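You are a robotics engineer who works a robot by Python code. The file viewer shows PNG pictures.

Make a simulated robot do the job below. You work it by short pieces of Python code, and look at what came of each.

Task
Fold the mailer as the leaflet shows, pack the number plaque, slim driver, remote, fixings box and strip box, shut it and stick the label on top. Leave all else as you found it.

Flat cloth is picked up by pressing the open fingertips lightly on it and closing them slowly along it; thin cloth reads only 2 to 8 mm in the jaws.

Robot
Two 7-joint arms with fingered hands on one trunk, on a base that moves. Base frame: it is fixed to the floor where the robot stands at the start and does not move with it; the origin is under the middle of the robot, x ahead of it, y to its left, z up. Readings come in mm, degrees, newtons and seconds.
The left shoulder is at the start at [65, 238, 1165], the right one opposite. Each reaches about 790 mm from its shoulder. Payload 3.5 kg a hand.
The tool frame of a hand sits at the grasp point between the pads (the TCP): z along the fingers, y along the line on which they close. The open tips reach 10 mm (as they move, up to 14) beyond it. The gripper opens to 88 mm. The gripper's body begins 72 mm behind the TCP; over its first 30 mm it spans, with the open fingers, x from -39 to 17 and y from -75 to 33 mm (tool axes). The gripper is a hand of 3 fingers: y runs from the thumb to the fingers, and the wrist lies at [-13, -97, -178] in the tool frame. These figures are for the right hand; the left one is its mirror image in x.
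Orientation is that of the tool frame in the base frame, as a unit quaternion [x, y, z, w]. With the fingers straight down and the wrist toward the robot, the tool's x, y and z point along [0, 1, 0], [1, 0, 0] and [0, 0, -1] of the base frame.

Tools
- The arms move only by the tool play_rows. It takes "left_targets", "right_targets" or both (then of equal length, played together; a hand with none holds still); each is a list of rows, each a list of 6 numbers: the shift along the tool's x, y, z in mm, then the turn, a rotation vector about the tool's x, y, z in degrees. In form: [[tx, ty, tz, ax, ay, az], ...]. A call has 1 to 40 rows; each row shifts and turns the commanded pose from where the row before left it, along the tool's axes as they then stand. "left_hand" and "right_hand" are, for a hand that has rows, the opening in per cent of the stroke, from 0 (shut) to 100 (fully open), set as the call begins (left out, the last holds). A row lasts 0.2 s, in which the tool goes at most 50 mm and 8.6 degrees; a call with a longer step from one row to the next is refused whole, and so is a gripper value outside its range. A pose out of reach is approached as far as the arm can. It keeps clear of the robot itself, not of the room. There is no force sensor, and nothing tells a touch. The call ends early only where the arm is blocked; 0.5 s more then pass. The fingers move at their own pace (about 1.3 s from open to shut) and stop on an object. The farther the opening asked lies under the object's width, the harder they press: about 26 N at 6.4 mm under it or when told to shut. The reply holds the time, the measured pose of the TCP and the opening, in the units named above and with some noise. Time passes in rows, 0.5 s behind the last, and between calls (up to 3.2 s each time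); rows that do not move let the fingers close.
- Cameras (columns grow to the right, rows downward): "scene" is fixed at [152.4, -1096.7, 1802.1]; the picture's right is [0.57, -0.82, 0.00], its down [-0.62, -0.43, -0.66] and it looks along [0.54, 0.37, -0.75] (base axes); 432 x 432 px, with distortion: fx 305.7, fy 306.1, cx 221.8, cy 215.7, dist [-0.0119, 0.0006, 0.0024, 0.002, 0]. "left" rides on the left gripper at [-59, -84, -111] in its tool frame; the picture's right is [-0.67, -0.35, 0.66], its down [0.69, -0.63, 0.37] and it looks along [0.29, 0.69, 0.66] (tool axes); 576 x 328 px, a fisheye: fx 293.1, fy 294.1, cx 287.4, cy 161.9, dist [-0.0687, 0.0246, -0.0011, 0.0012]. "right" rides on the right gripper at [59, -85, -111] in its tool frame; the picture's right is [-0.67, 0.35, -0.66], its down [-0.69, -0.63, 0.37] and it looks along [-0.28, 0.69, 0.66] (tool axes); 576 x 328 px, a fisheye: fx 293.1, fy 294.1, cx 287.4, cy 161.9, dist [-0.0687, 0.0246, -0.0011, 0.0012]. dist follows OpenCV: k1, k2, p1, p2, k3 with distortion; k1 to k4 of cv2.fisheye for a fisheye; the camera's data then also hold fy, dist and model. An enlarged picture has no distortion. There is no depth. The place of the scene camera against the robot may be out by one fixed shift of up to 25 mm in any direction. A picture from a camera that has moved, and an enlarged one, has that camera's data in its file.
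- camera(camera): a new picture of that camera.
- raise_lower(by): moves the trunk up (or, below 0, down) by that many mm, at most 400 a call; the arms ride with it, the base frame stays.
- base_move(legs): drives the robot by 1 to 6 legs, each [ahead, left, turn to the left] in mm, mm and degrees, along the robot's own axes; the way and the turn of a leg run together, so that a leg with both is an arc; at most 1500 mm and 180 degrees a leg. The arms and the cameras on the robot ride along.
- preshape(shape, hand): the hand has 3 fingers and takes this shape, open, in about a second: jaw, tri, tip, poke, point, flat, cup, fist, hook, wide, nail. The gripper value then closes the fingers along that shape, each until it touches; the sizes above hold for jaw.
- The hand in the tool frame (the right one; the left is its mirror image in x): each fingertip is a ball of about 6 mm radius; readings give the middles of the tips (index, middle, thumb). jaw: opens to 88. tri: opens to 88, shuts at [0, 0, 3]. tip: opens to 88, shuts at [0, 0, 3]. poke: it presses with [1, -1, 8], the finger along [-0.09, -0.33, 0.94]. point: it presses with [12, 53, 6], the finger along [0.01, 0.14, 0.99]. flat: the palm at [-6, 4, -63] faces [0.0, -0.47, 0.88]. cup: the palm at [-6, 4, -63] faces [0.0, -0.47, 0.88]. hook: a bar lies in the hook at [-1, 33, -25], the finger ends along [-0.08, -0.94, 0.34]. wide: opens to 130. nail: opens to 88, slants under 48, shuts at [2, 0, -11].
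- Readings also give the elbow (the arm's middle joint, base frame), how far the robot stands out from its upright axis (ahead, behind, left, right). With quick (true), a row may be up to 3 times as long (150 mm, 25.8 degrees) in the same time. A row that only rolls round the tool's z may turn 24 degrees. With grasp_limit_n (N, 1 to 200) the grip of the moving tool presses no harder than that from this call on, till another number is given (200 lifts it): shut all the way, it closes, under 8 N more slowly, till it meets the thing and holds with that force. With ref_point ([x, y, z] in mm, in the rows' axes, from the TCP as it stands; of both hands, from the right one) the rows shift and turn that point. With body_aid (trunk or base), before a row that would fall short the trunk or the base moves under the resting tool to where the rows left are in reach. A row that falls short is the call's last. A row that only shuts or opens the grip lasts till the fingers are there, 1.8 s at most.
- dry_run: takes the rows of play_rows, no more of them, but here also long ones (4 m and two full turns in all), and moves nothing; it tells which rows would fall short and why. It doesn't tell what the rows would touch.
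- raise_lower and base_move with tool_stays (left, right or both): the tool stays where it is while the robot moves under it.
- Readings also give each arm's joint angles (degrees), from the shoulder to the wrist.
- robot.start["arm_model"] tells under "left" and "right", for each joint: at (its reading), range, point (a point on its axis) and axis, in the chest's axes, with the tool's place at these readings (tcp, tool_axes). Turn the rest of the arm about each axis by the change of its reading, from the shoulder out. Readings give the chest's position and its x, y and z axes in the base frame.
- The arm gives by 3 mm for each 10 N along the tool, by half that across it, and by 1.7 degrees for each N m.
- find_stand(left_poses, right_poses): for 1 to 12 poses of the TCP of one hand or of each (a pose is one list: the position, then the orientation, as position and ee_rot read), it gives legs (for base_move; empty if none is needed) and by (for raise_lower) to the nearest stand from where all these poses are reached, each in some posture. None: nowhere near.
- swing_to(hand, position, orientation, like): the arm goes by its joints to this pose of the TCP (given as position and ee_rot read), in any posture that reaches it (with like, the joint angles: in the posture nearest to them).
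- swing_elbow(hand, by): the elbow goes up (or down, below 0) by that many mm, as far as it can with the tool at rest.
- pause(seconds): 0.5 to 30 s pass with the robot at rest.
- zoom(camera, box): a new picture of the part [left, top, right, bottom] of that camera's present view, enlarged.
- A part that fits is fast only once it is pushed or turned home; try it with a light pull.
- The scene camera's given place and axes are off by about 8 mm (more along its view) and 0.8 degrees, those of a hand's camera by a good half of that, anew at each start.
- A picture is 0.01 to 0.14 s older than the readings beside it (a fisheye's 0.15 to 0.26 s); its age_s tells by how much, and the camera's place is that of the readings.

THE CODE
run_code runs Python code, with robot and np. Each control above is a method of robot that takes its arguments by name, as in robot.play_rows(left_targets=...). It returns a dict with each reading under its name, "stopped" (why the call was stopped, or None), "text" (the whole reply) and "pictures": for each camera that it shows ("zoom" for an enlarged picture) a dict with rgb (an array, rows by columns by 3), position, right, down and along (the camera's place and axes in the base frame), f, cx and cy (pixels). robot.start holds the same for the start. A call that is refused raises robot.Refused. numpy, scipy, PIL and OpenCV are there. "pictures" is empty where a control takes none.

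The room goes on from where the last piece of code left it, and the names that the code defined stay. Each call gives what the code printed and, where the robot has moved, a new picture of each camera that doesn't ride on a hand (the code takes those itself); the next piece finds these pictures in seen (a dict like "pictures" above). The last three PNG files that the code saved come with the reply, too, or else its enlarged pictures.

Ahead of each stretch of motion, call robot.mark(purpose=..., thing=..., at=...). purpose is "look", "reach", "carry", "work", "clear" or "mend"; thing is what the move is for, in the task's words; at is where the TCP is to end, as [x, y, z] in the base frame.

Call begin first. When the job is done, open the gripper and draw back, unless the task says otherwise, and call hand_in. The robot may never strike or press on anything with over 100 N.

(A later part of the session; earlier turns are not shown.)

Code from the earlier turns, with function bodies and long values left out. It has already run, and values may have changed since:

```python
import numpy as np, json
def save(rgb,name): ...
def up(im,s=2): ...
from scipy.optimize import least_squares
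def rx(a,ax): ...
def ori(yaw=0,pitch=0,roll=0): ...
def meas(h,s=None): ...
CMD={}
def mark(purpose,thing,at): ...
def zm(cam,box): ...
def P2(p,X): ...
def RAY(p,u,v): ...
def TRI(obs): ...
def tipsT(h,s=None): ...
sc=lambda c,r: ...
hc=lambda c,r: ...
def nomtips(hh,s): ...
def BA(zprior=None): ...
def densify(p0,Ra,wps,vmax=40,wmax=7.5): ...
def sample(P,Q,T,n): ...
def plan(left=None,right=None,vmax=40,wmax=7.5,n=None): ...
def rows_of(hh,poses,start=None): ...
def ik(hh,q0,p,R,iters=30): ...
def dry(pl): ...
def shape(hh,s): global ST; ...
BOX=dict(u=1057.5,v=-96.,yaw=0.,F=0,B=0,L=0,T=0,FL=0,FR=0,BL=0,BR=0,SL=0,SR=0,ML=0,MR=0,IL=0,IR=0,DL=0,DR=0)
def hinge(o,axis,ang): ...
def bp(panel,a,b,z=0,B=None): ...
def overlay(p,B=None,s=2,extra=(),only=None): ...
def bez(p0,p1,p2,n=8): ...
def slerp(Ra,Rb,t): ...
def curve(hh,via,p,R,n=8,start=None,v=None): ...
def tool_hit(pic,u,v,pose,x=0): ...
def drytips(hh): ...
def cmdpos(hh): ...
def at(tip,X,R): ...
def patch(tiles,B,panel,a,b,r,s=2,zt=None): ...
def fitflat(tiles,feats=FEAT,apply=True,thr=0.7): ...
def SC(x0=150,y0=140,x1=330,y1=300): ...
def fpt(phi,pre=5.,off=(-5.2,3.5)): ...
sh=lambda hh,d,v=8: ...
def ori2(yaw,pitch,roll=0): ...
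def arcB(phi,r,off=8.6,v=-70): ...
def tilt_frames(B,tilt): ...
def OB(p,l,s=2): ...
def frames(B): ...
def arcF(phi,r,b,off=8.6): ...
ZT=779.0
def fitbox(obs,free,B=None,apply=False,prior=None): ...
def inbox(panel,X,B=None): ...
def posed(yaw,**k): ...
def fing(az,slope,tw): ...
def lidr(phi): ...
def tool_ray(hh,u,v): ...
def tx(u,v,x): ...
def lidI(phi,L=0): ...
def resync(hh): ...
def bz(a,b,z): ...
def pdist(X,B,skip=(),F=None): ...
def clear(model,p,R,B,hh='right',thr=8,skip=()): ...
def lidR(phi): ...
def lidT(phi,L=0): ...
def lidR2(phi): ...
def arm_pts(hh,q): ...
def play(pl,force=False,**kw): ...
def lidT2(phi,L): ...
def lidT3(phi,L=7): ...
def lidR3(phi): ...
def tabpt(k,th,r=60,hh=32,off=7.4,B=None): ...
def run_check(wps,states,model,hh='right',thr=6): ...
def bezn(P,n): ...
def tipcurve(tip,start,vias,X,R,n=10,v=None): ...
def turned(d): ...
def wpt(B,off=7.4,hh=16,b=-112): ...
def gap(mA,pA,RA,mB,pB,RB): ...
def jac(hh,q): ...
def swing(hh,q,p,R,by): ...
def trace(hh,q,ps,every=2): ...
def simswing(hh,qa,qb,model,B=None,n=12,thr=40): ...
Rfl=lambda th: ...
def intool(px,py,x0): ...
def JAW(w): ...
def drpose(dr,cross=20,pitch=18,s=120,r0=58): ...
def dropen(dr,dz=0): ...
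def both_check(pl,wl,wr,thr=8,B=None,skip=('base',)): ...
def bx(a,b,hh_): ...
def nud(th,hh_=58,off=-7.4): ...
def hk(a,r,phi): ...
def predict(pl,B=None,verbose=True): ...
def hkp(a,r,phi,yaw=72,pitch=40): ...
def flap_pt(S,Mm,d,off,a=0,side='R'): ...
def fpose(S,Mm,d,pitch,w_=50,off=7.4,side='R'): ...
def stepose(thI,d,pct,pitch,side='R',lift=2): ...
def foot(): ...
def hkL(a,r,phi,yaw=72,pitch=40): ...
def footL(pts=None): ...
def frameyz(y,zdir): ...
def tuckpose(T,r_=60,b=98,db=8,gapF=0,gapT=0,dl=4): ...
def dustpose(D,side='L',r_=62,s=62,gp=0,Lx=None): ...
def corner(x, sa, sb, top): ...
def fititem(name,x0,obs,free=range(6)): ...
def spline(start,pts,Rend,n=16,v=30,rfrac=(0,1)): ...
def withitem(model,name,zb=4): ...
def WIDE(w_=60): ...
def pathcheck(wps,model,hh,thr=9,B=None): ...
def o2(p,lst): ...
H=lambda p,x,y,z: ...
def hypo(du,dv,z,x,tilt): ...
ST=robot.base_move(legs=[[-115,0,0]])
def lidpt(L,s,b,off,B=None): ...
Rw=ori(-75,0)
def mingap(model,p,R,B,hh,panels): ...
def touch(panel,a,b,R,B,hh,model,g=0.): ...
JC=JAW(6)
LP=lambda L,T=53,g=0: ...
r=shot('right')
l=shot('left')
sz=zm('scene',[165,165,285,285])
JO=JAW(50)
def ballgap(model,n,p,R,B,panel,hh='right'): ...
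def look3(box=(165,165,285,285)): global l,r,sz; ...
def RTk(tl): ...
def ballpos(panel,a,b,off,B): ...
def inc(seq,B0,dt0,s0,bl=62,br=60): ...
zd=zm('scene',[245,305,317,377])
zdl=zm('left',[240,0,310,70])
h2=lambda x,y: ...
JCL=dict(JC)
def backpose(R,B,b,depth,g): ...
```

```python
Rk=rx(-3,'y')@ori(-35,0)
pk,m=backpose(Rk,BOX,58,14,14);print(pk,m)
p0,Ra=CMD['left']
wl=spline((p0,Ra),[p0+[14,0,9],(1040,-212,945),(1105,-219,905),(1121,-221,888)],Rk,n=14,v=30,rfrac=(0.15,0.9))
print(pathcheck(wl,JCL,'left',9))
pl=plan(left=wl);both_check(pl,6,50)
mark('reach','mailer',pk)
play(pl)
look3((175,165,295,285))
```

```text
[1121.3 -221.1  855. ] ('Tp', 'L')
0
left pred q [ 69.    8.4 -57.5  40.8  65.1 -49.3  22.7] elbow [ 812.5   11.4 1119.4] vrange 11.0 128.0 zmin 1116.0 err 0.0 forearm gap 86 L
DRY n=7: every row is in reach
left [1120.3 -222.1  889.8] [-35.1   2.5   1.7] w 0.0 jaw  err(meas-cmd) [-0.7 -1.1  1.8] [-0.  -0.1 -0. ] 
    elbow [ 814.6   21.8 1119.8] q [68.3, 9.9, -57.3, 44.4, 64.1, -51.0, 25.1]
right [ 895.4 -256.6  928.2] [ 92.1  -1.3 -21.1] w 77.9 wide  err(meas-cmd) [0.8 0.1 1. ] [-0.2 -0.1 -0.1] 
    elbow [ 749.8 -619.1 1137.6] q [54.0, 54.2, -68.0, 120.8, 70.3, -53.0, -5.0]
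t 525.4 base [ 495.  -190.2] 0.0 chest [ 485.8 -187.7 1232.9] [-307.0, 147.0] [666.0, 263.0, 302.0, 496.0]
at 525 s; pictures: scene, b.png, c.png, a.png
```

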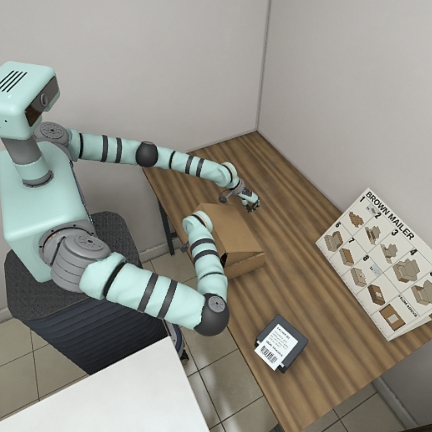

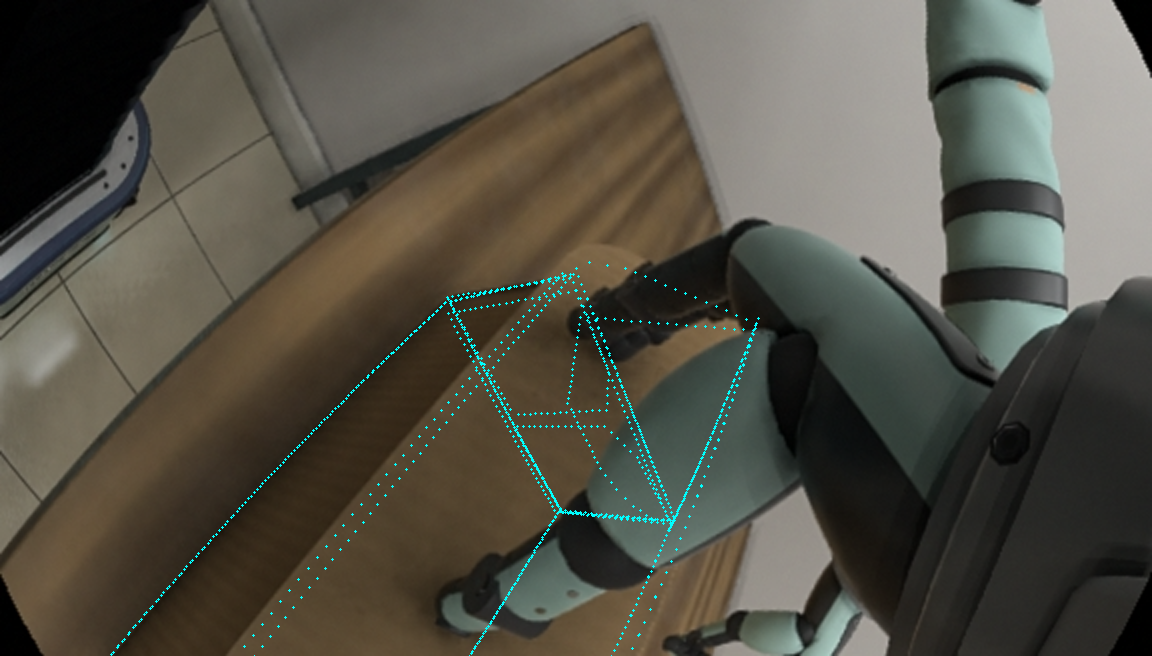

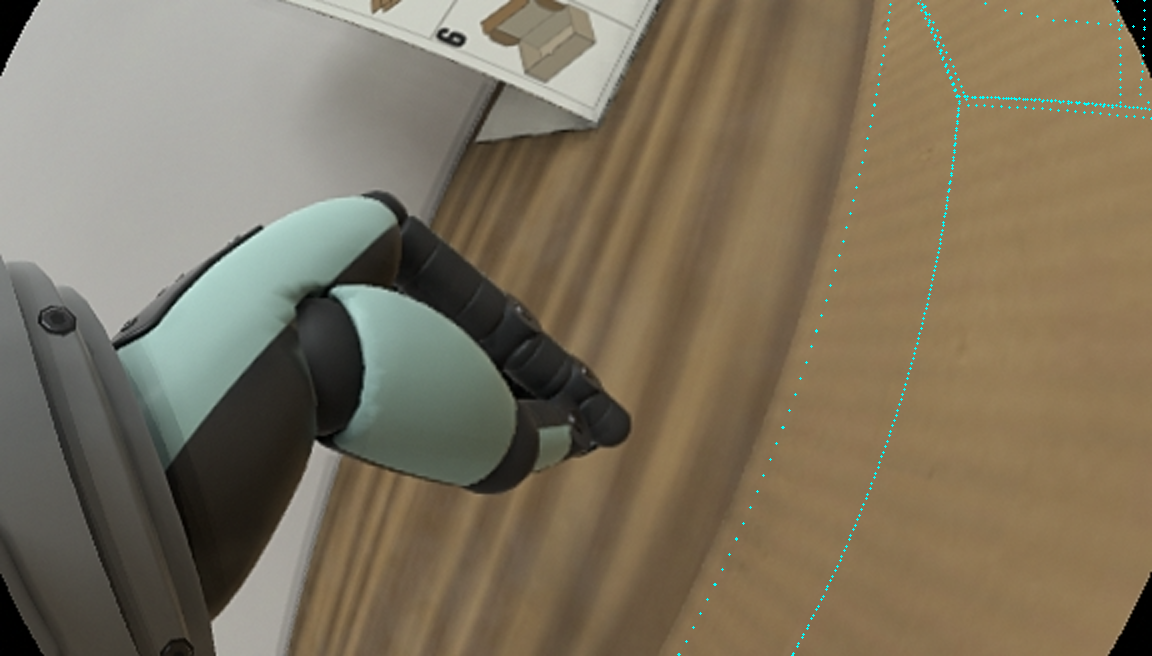

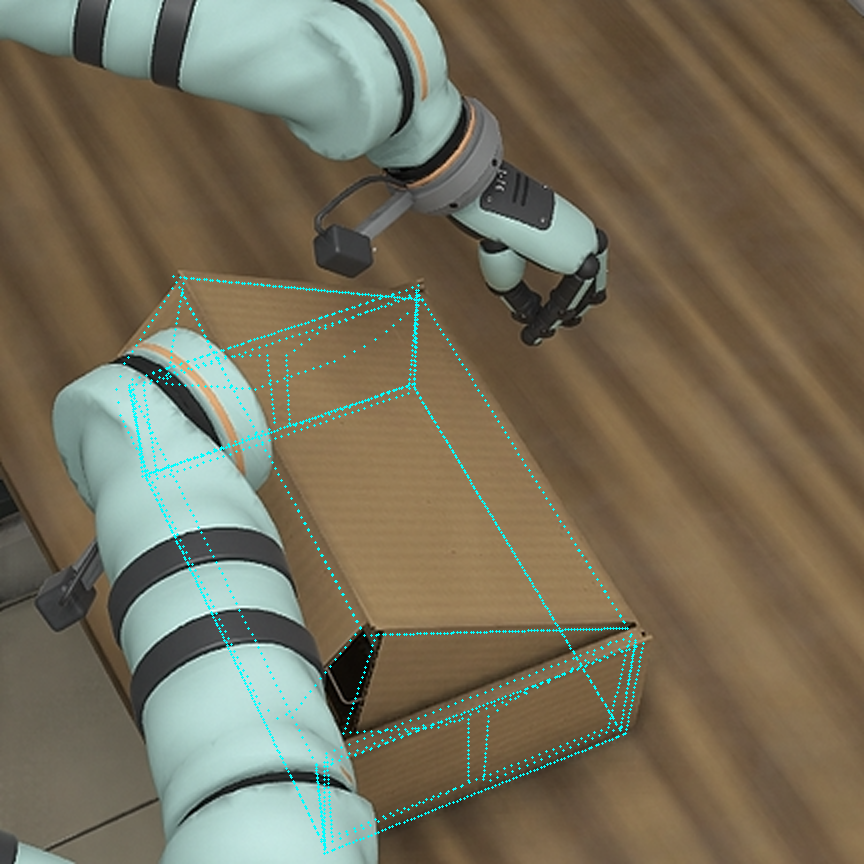

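```python
print(ST['right_fingertips'])
d=rx(-4,'z')@[1,0,0]
pk=np.array([1120,-221,856.])
mark('work','mailer tuck flap',pk-d*32)
play(plan(left=[(pk,Rk,16),(pk-d*10,Rk,8),(pk-d*32,Rk,5)]))
print(ST['right_fingertips'])
BOX.update(u=978,L=57,T=111);look3((170,165,290,285))
```

```text
[[4.6, 38.0, 4.9], [-9.2, 45.0, 3.5], [0.8, -41.0, 3.5]]
left pred q [ 62.6  11.8 -60.1  52.5  56.8 -50.3  32.8] elbow [ 801.8   39.2 1090.8] vrange -5.0 39.0 zmin 1091.0 err 0.001 forearm gap 49 L
DRY n=8: every row is in reach
left [1091.1 -219.4  859. ] [-35.1   2.4   1.8] w 0.0 jaw  err(meas-cmd) [ 3.1 -0.7  3. ] [ 0.1 -0.  -0. ] 
    elbow [ 802.6   39.4 1089.7] q [62.1, 12.4, -59.0, 54.0, 56.3, -51.6, 33.1]
right [ 893.6 -254.8  927.6] [ 92.4  -1.  -21. ] w 81.5 wide  err(meas-cmd) [-0.9  1.8  0.4] [ 0.  -0.1  0.2] 
    elbow [ 749.8 -619.1 1137.6] q [53.8, 54.3, -67.9, 120.9, 70.5, -52.5, -5.6]
t 527.5 base [ 495.  -190.2] 0.0 chest [ 485.8 -188.  1233. ] [-307.0, 147.0] [635.0, 263.0, 308.0, 496.0]
[[5.0, 47.6, 2.6], [-8.5, 50.9, 2.9], [1.2, -50.0, 0.7]]
at 528 s; pictures: scene, b.png, c.png, a.png
```

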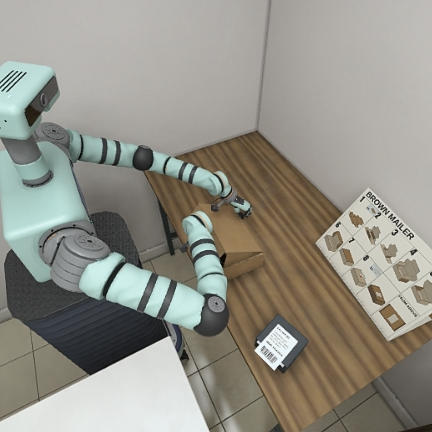

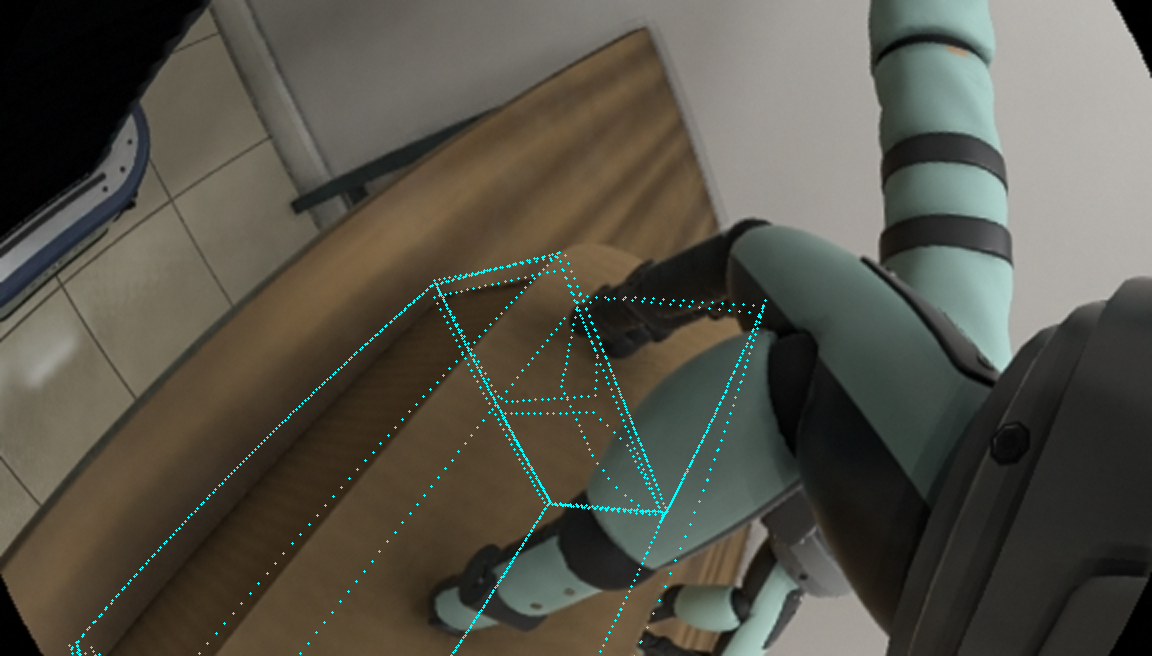

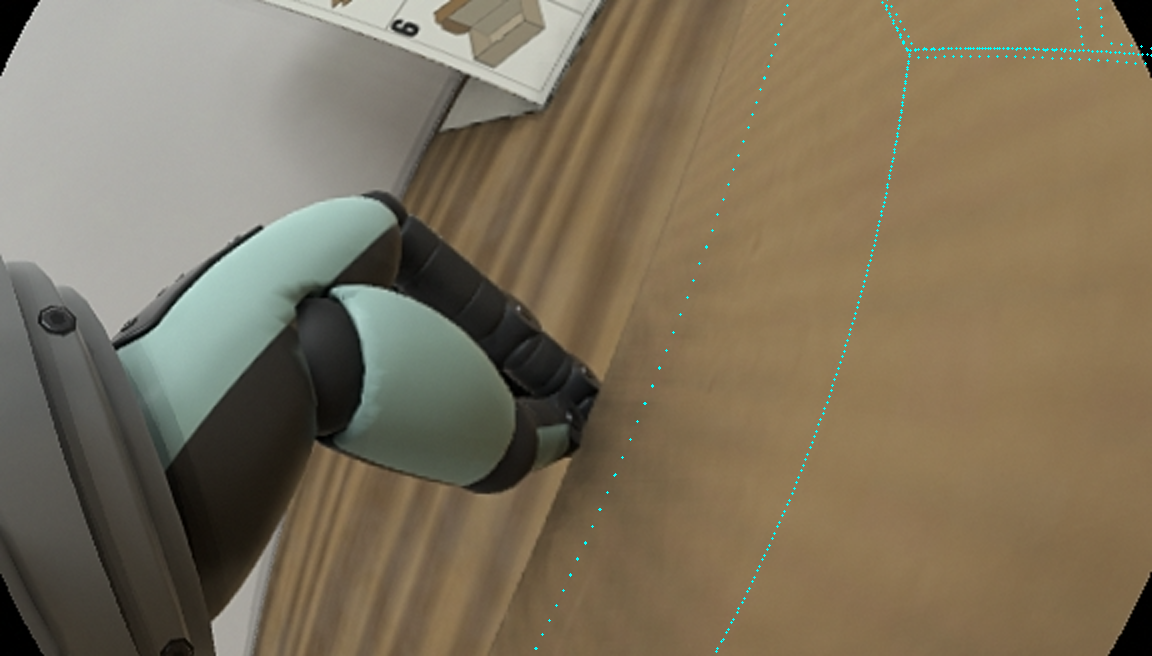

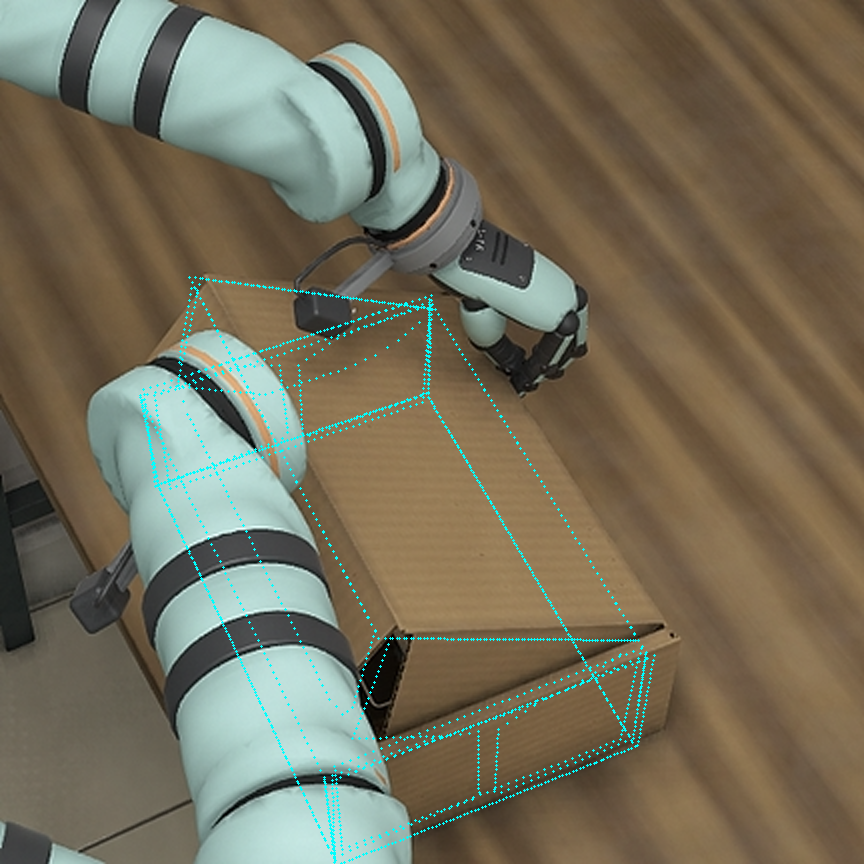

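```python
obs=OB(sz,[(412,634,'L',345,-122.5),(207,274,'L',345,122.5),(662,625,'L',175,-122.5),(667,728,'base',86.5,-134),(384,739,'DR',310.5,-201)])
obs+=OB(r,[(447,297,'base',-87.5,134.5)])
BOX.update(u=990,L=59,T=90)
fitbox(obs,['u','v','yaw','L','B'],apply=True,prior={'B':(89,1)})
def fitT(pic,pts,key='T'):
    def f(x):
        B=dict(BOX,T=x[0]);A,Bq=bp('T',425,-98,-1.3,B),bp('T',425,98,-1.3,B);e=(Bq-A)/np.linalg.norm(Bq-A);o=[]
        for px,py in pts:
            c,d_=RAY(pic,*h2(px,py));n=np.cross(e,d_);o.append((A-c)@n/np.linalg.norm(n))
        return np.array(o)
    s_=least_squares(f,[BOX['T']]);print('T',s_.x,s_.fun);return s_.x[0]
print('rear edge',[inbox('base',H(l,x,y,871)).round() for x,y in((600,380),(495,645),(760,0))])
print('left',[(inbox('B',x)-[175,0,0]).round(1) for x in tipsT('left')])
for T in(85,90,95,100):print(T,[(inbox('T',x,dict(BOX,T=T))-[345,0,0]).round(1) for x in tipsT('right')],inbox('base',bp('T',425,0,0,dict(BOX,T=T))).round())
fitT(r,[(168,655),(350,448),(500,292)])
save(overlay(r),'b.png');save(overlay(l),'c.png');save(overlay(sz),'a.png')
```

```text
{'u': 993.2, 'v': -270.9, 'yaw': -2.7, 'L': 57.0, 'B': 92.2} res [1.6 1.1 1.9 2.1 2.  2.5]
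rear edge [array([84., 45., 90.]), array([ 83., 114.,  90.]), array([ 77., -70.,  90.])]
left [array([-11.7,  57.1,  -7.2]), array([-15.1,  62.7, -22.7]), array([ -9.5,  59.8, -16.3])]
85 [array([ 53.6,  58.5, -17.2]), array([42.7, 63. , -9.8]), array([ 42.9, -38.4, -10.7])] [-110.    0.  111.]
90 [array([ 51.9,  58.5, -21.8]), array([ 41.7,  63. , -13.5]), array([ 41.8, -38.4, -14.4])] [-104.    0.  107.]
95 [array([ 49.8,  58.5, -26.2]), array([ 40.3,  63. , -17. ]), array([ 40.4, -38.4, -18. ])] [-98.   0. 103.]
100 [array([ 47.3,  58.5, -30.4]), array([ 38.7,  63. , -20.5]), array([ 38.7, -38.4, -21.4])] [-91.   0. 101.]
T [59.2] [-6.5 -5.2 -4. ]
at 528 s; pictures: b.png, c.png, a.png
```

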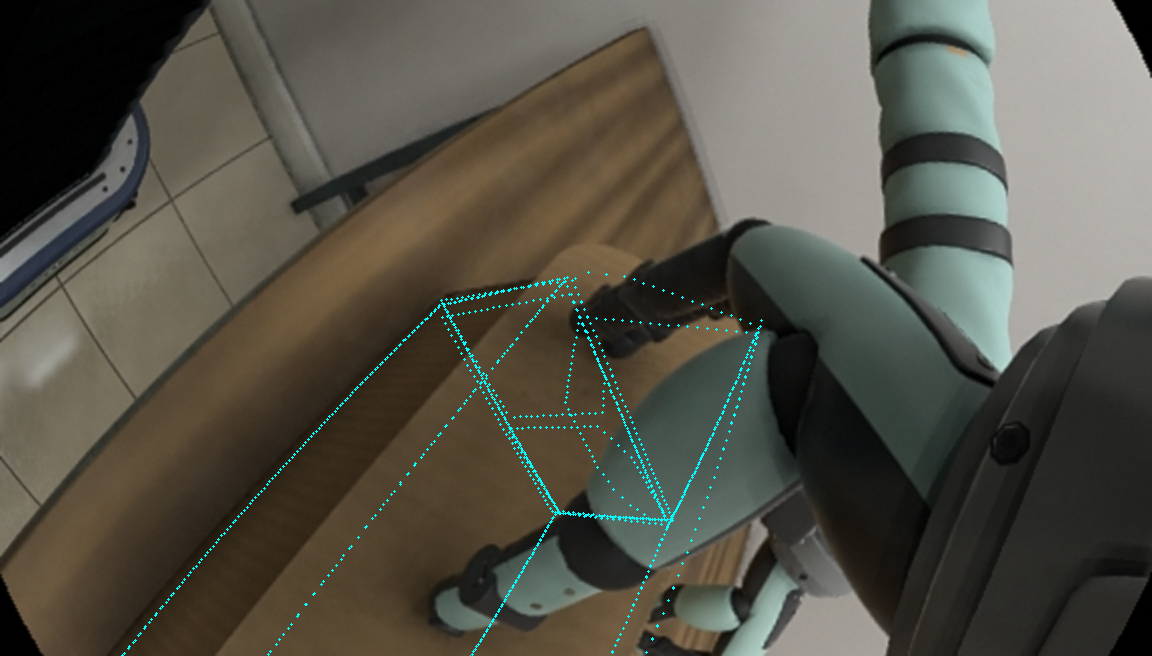

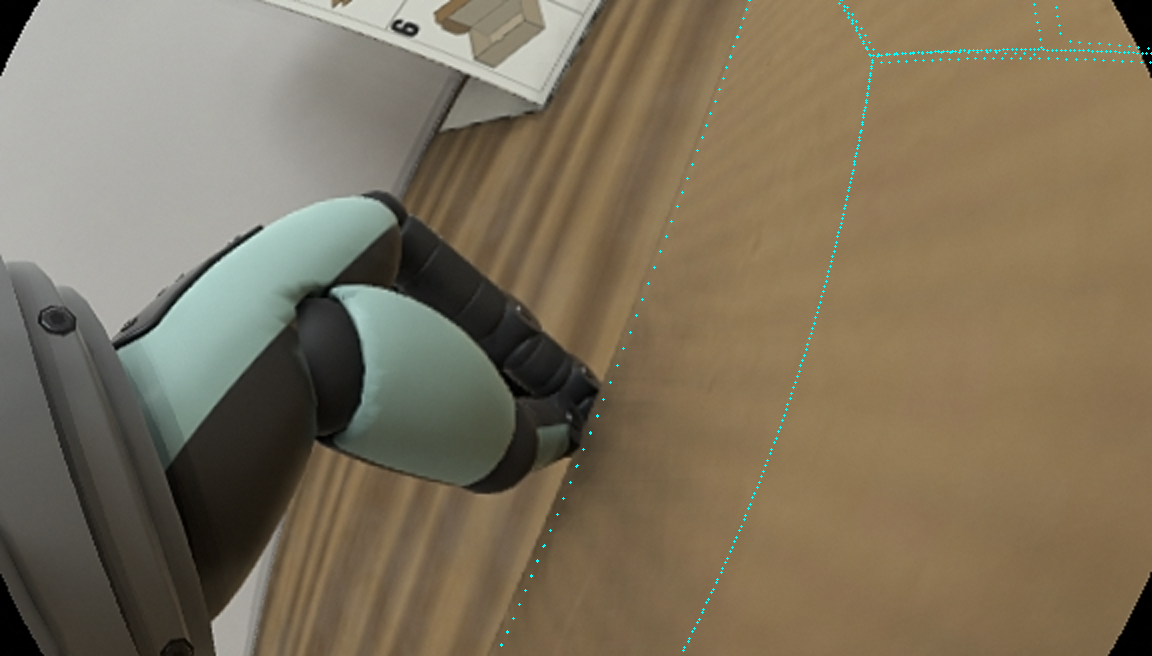

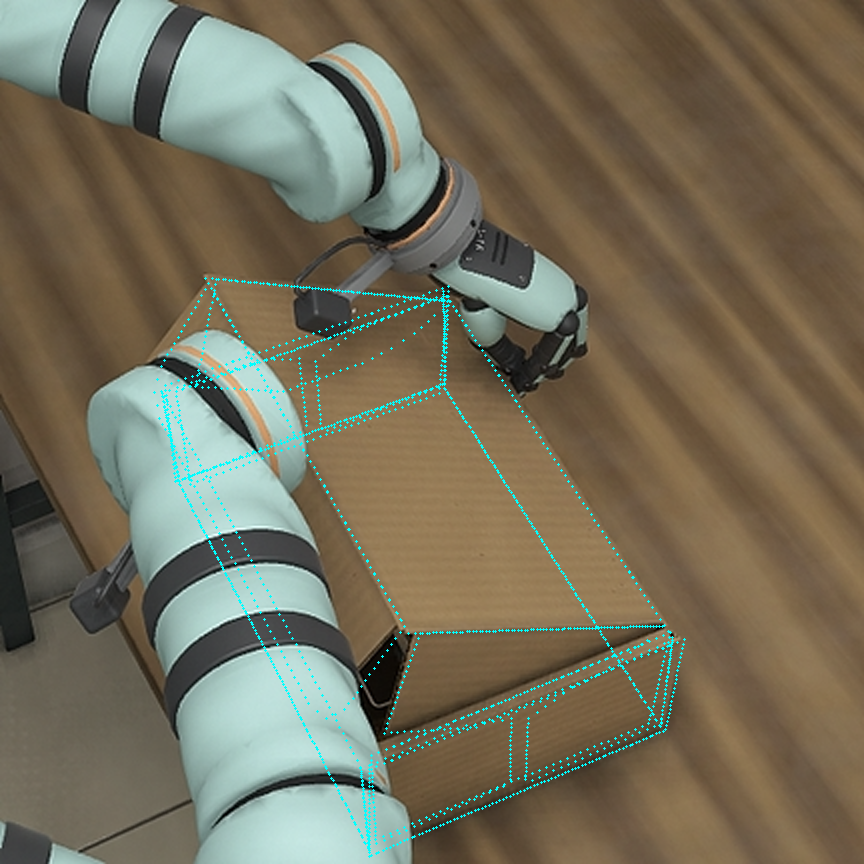

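```python
d=rx(-2.7,'z')@[1,0,0]
pl0=CMD['left'][0];pr0,Rr0=CMD['right']
play(plan(left=[(pl0-d*27+[0,0,-3],Rk,4.5)],right=[(pr0+[0,0,6],Rr0,1)]))
print(ST['right_fingertips'],ST['left_fingertips'])
BOX.update(u=968,L=52,T=112);look3((170,165,290,285))
```

```text
left pred q [ 58.4  14.9 -59.8  63.2  51.9 -55.2  40.2] elbow [ 792.4   60.8 1075.4] vrange 42.0 61.0 zmin 1075.0 err 0.0 forearm gap 41 L
right pred q [ 54.4  55.1 -67.7 120.6  72.1 -52.1  -6.6] elbow [ 749.3 -620.1 1142.5] vrange -620.0 -620.0 zmin 1139.0 err 0.0 forearm gap 134 L
DRY n=7: every row is in reach
left [1065.2 -217.6  858.5] [-35.1   2.4   1.8] w 0.0 jaw  err(meas-cmd) [ 4.1 -0.1  5.5] [ 0.1 -0.  -0. ] 
    elbow [ 791.8   61.3 1075.3] q [58.5, 15.8, -59.1, 64.7, 52.5, -56.5, 40.4]
right [ 892.5 -254.4  933. ] [ 92.8  -0.9 -21. ] w 80.7 wide  err(meas-cmd) [-2.1  2.3 -0.2] [0.2 0.  0.6] 
    elbow [ 750.4 -619.4 1142.9] q [54.6, 54.8, -67.7, 121.5, 71.6, -52.8, -5.5]
t 529.3 base [ 495.  -190.2] 0.0 chest [ 485.7 -187.8 1232.9] [-307.0, 147.0] [608.0, 263.0, 322.0, 497.0]
[[5.0, 47.6, 2.6], [-9.2, 48.8, 2.9], [1.2, -50.0, 0.7]] [[-3.4, -3.9, 1.1], [11.8, 4.8, 6.7], [5.6, 1.7, -0.8]]
at 530 s; pictures: scene, b.png, c.png, a.png
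```

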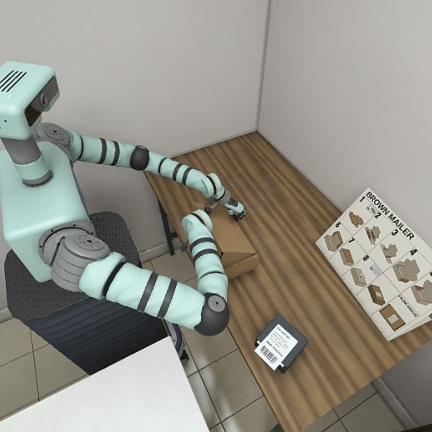

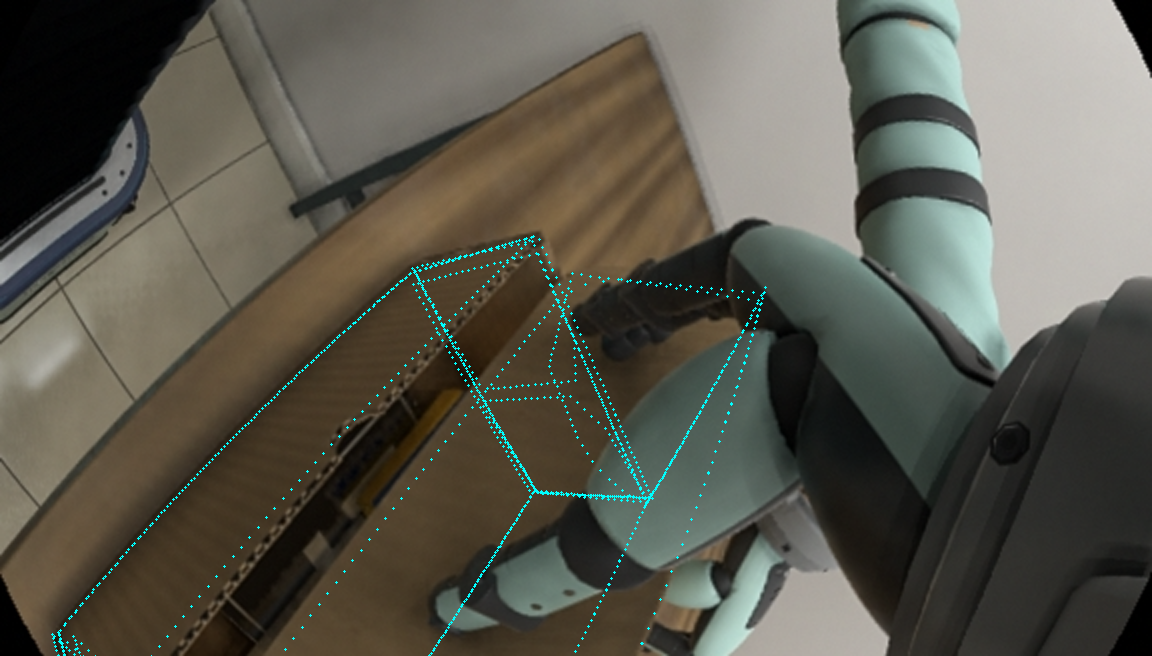

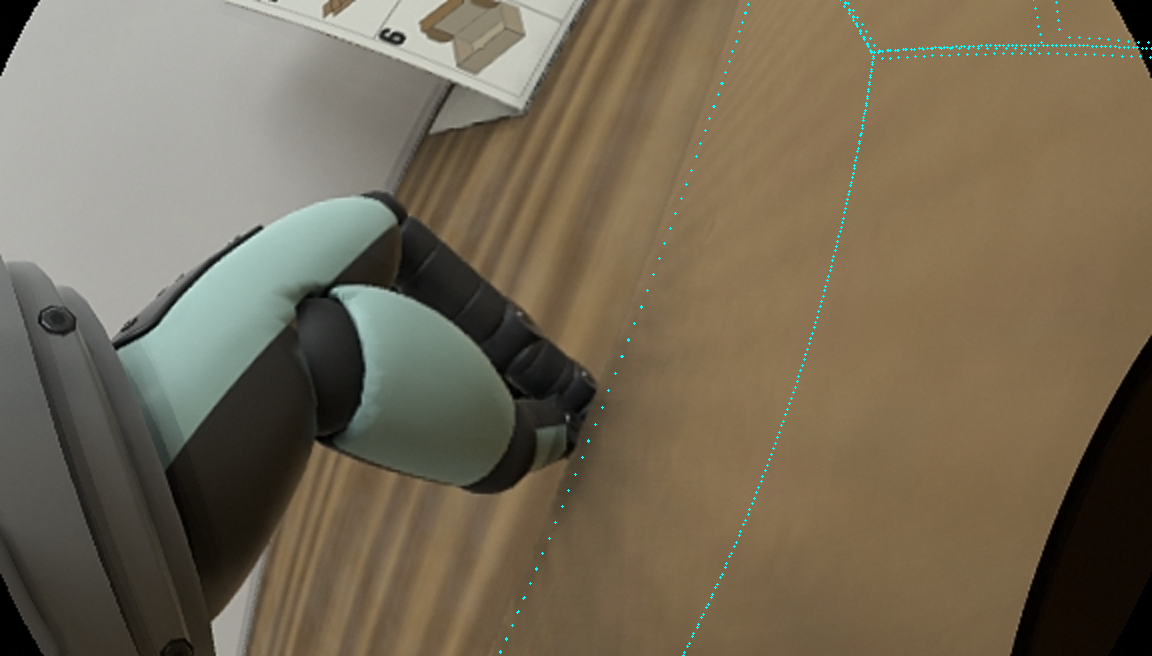

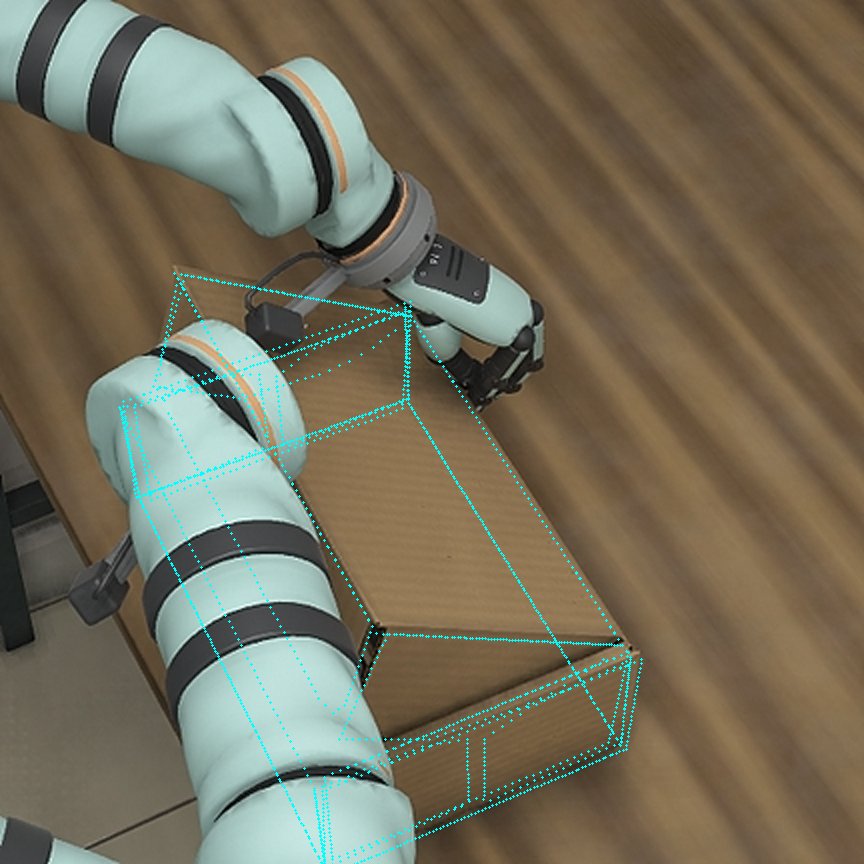

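```python
BOX.update(u=968,v=-269.5,L=51.5,T=110,B=92)
print([(inbox('T',x)-[345,0,0]).round(1) for x in tipsT('right')],inbox('base',bp('T',425,0,0)).round())
r0=ballpos('T',345+43,60,11,BOX);WR=[]
for L,T in((55,110),(59,110),(63,109),(67.5,108)):
    B=dict(BOX,L=L,T=T);WR.append((CMD['right'][0]+ballpos('T',345+43,60,11,B)-r0,Rr0,6));print(WR[-1][0],inbox('base',bp('T',425,0,0,B)).round(),clear(JO,WR[-1][0],Rr0,B,'right',6))
mark('work','mailer lid',WR[-1][0])
play(plan(right=WR))
BOX.update(B);look3((170,165,290,285))
```

```text
[array([ 49.1,  58.6, -17.9]), array([40.8, 61.1, -6.6]), array([ 41.2, -38.3,  -7.6])] [-76.   0. 113.]
[ 891.  -256.5  923.4] [-77.   0. 103.] M-T -3-, T-T -4-, Md-T 4-, Td-T 4-
[ 887.7 -256.3  911.9] [-78.  -0.  92.] M-T -3-, T-T -4-, Md-T 3-, Td-T 3-
[ 884.5 -256.2  900.5] [-79.   0.  81.] M-T -3-, T-T -4-, Md-T 2-, Td-T 2-
[ 881.9 -256.1  887.3] [-79.   0.  68.] M-T -3-, T-T -4-, Md-T 1-, Td-T 1-
right pred q [ 48.4  52.3 -69.4 118.1  64.2 -49.2  -7.9] elbow [ 735.5 -616.6 1111.8] vrange -620.0 -617.0 zmin 1112.0 err 0.001 forearm gap 91 L
DRY n=8: every row is in reach
left [1064.4 -217.5  859.1] [-35.1   2.4   1.8] w 0.0 jaw  err(meas-cmd) [3.3 0.  6.1] [ 0.1 -0.  -0. ] 
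    elbow [ 794.    65.3 1077.7] q [58.4, 15.8, -59.1, 64.9, 52.3, -56.5, 40.6]
right [ 879.5 -255.1  887.5] [ 92.4  -1.  -21. ] w 81.5 wide  err(meas-cmd) [-2.4  1.   0.2] [ 0.  -0.1  0.2] 
    elbow [ 736.1 -618.1 1109.9] q [48.4, 52.0, -69.5, 119.0, 63.2, -49.9, -6.5]
t 532.2 base [ 495.  -190.2] 0.0 chest [ 485.7 -187.5 1232.9] [-307.0, 147.0] [608.0, 263.0, 322.0, 493.0]
at 532 s; pictures: scene, b.png, c.png, a.png
```

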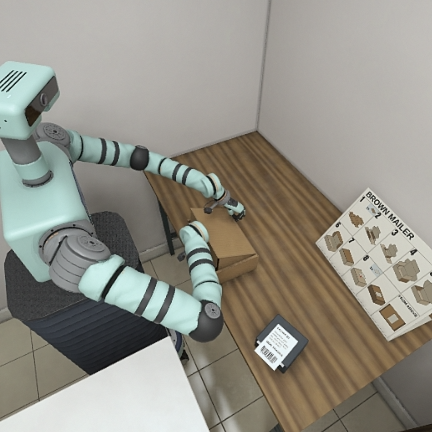

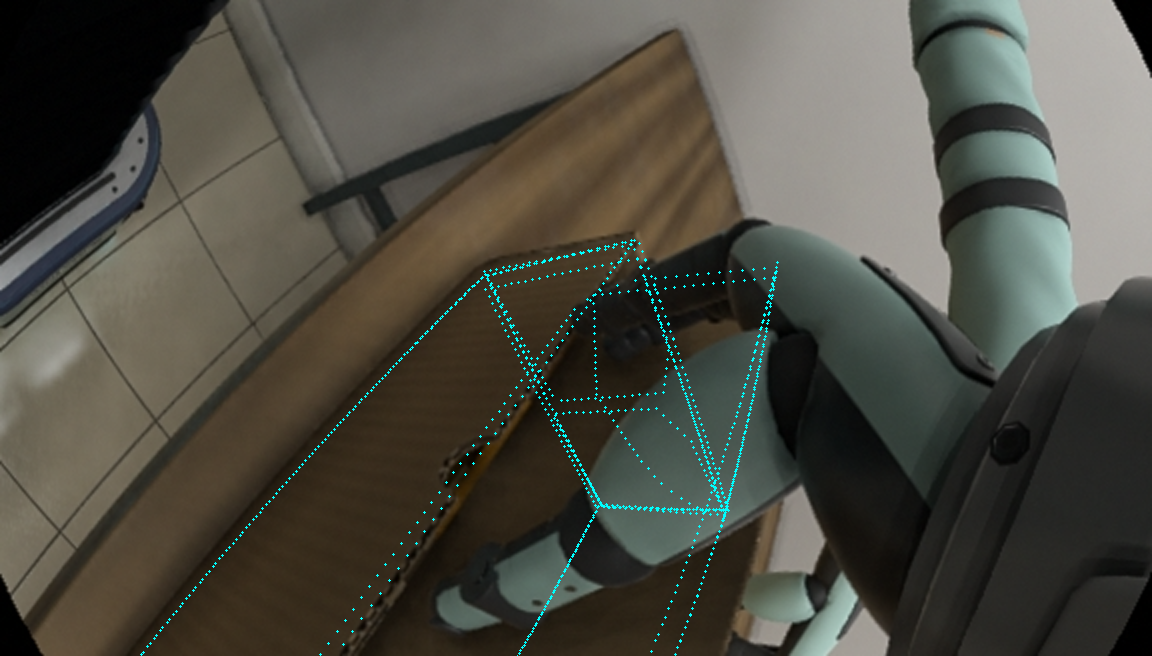

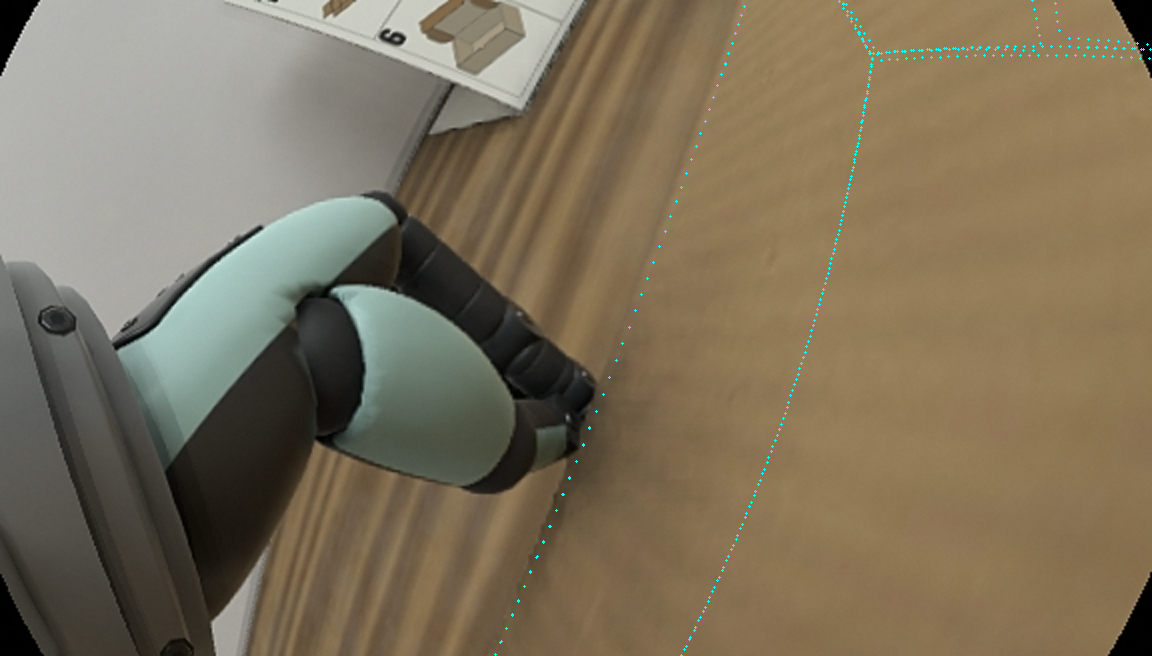

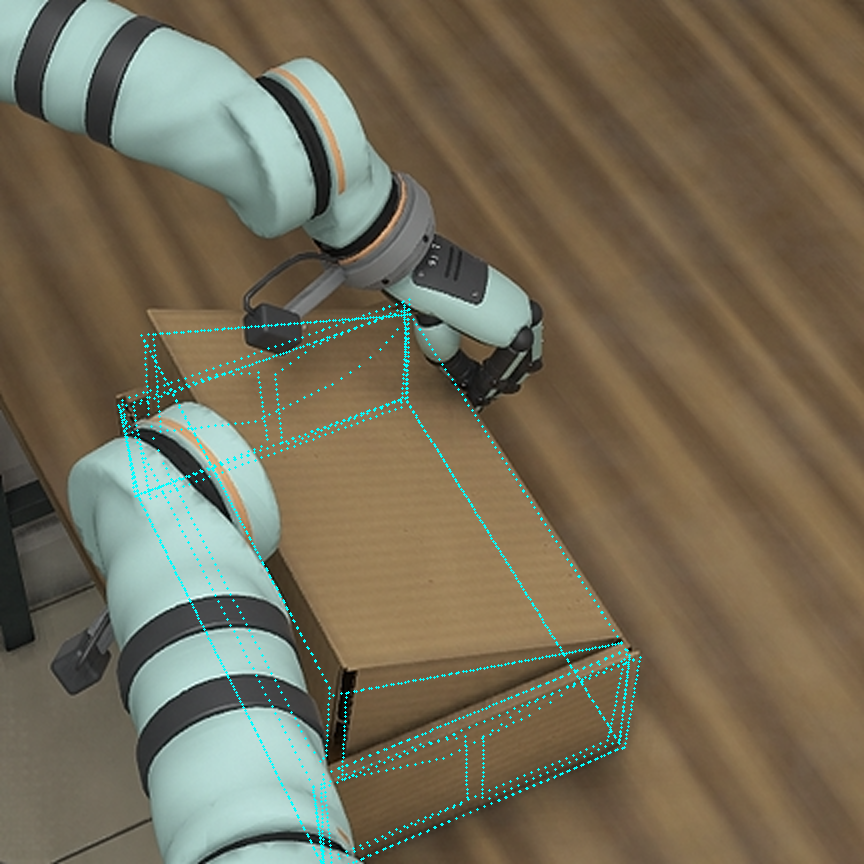

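```python
obs=OB(sz,[(354,669,'L',345,-122.5),(148,309,'L',345,122.5),(621,640,'L',175,-122.5),(625,745,'base',86.5,-134),(118,399,'F',-174.5,130.5)])
obs+=OB(r,[(485,266,'base',-87.5,134.5),(637,233,'F',-174.5,130.5)])
BOX.update(L=61,T=108)
fitbox(obs,['u','v','yaw','L','B','F'],apply=True,prior={'B':(92,1),'F':(88,1)})
for T in(100,105,110):print(T,[(inbox('T',x,dict(BOX,T=T))-[345,0,0]).round(1) for x in tipsT('right')],inbox('base',bp('T',425,0,0,dict(BOX,T=T))).round())
print([inbox('base',x).round() for x in tipsT('right')],[inbox('base',x).round() for x in tipsT('left')])
z2=zm('scene',[218,195,254,231]);save(up(z2['rgb'],2),'a.png')
z3=zm('right',[180,130,360,310]);save(z3['rgb'],'b.png')
z4=zm('scene',[200,248,236,284]);save(up(z4['rgb'],2),'c.png')
```

```text
{'u': 967.8, 'v': -268.6, 'yaw': -2.0, 'L': 61.2, 'B': 92.2, 'F': 88.4} res [2.1 0.5 1.3 1.4 3.9 0.9 2.7]
100 [array([67.9, 57.5, -8.2]), array([59.5, 60.8,  3.7]), array([ 59.5, -39.6,   1.4])] [-92.   0.  88.]
105 [array([ 67. ,  57.5, -14.1]), array([59.6, 60.8, -1.5]), array([ 59.4, -39.6,  -3.8])] [-85.   0.  86.]
110 [array([ 65.5,  57.5, -19.9]), array([59.3, 60.8, -6.7]), array([ 58.8, -39.6,  -9. ])] [-78.  -0.  85.]
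[array([-96.,  58., 102.]), array([-82.,  61., 107.]), array([-85., -40., 107.])] [array([90., 54., 77.]), array([106.,  62.,  72.]), array([99., 58., 80.])]
at 532 s; pictures: a.png, b.png, c.png
```

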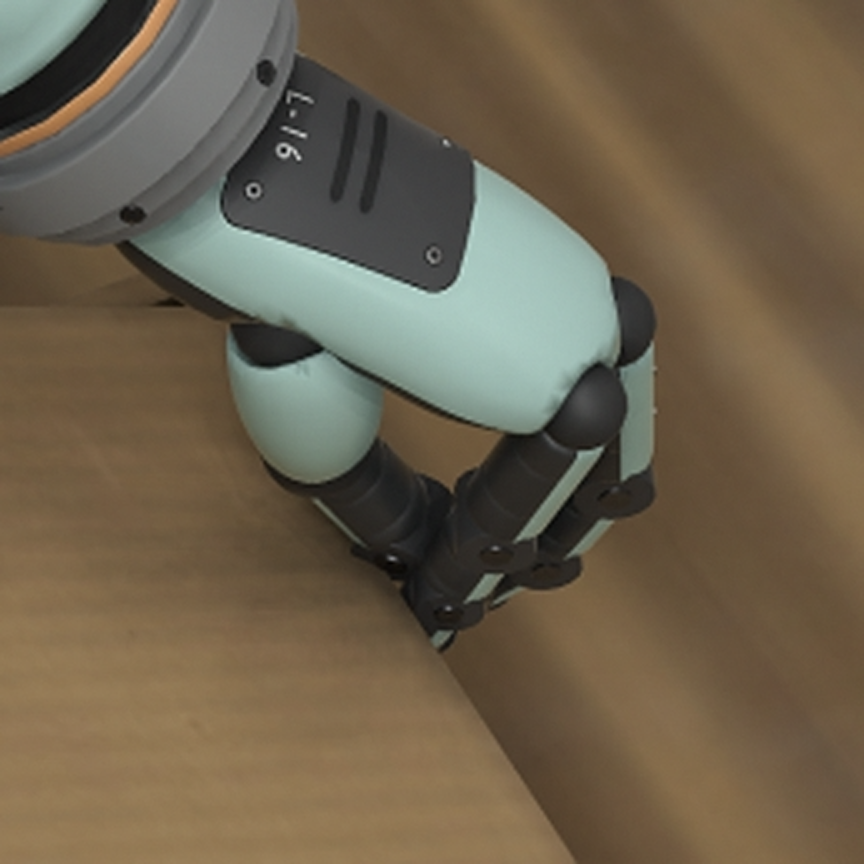

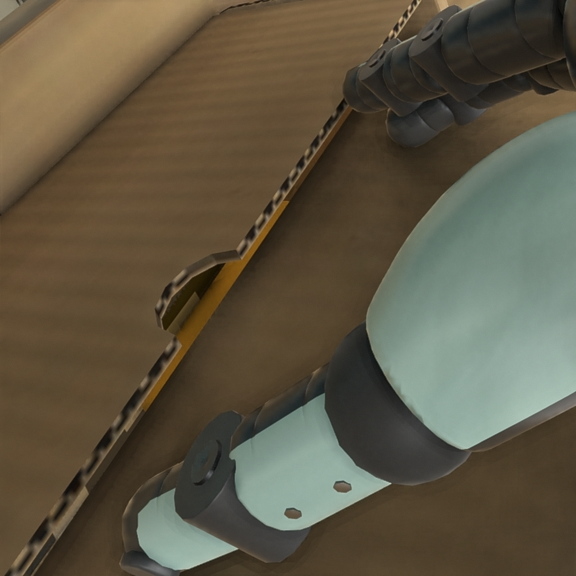

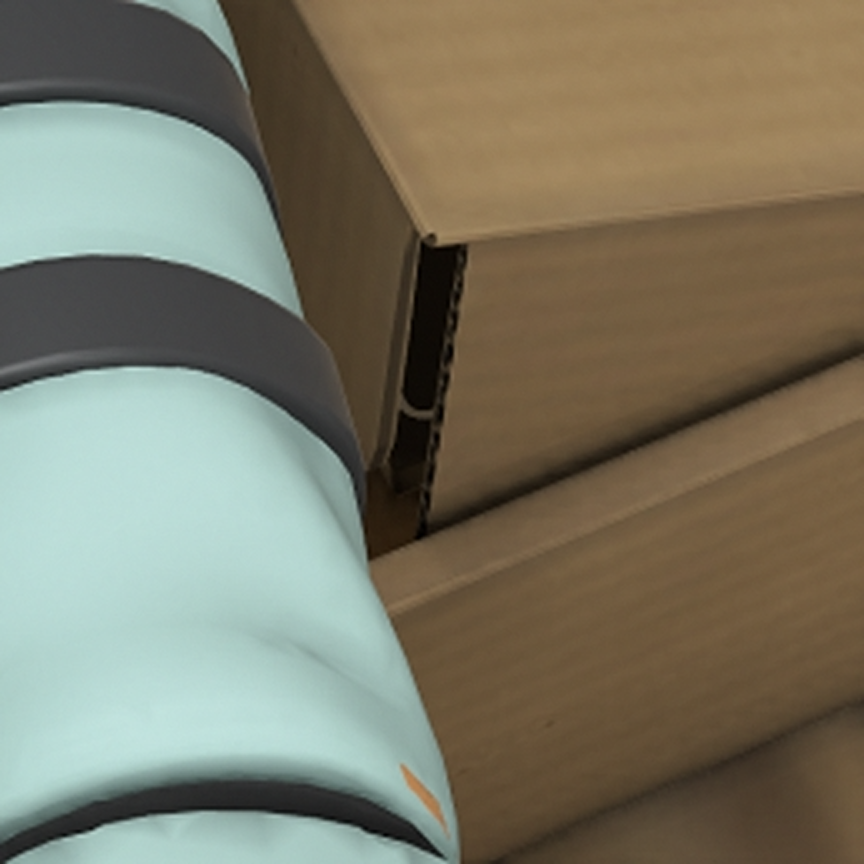

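```python
BOX['T']=112
tM=np.array([-9.2,48.8,2.9]);tT=np.array([1.2,-50,0.7])
pr0,Rr0=CMD['right'];Rbx=rx(BOX['yaw'],'z')
M0=pr0+Rr0@tM;err=meas('right')[0]-pr0
def Rpose(phi,psi): return Rbx@rx(psi,'z')@rx(-phi,'x')@Rbx.T@Rr0
W1=[]
for phi,psi in((0,-3),(10,-4),(20,-3),(30,-2),(40,0),(47,5),(50,15),(49,24),(46,28)):
    R_=Rpose(phi,psi);p=M0-R_@tM;W1.append((p,R_))
    print(phi,psi,'thumb',inbox('base',p+err+R_@tT).round(),(inbox('L',p+err+R_@tT)-[175,0,0]).round(),clear(JO,p+err,R_,BOX,'right',6),'gap %.0f %s %s'%gap(JCL,*meas('left'),JO,p,R_))
q=trace('right',ST['right_joint angles'],W1,2)
```

```text
0 -3 thumb [-91. -39. 107.] [164. -39.  62.] M-T 2- gap 53 cam Mm
10 -4 thumb [-93. -37. 124.] [173. -37.  47.] M-T 2- gap 51 cam Mm
20 -3 thumb [-91. -33. 141.] [179. -33.  31.] M-T 2- gap 51 cam Mm
30 -2 thumb [-89. -26. 156.] [184. -26.  16.] M-T 2- gap 53 cam palm2
40 0 thumb [-86. -16. 171.] [188. -16.   2.] M-T 2- gap 53 wrist flange
47 5 thumb [-80.  -8. 179.] [187.  -8.  -8.] M-T 2- gap 48 wrist flange
50 15 thumb [-69.  -3. 183.] [179.  -3. -16.] M-T 2- gap 42 cam Td
49 24 thumb [-59.  -1. 182.] [169.  -1. -20.] M-T 2- gap 36 cam Td
46 28 thumb [-53.  -2. 178.] [162.  -2. -19.] M-T 2- gap 34 cam Td
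r 0 [ 879. -256.  887.] el [ 732. -616. 1106.] wr [ 826. -349. 1060.] [ 47.  52. -68. 119.  60. -51.  -2.] 0.0
r 2 [ 880. -253.  904.] el [ 787. -563. 1133.] wr [ 832. -281. 1099.] [ 61.  43. -75. 118.  73. -80.  14.] 0.0
r 4 [ 882. -244.  919.] el [ 828. -488. 1168.] wr [ 839. -207. 1114.] [  74.   32.  -83.  109.   90. -101.   22.] 0.0
r 6 [ 891. -239.  925.] el [ 836. -461. 1177.] wr [ 832. -181. 1110.] [  78.   27.  -86.  106.   93. -106.   11.] 0.0
r 8 [ 899. -240.  923.] el [ 826. -492. 1164.] wr [ 834. -209. 1112.] [  73.   32.  -82.  110.   87. -100.   -6.] 0.0
at 532 s; pictures: none, as the robot has not moved
```

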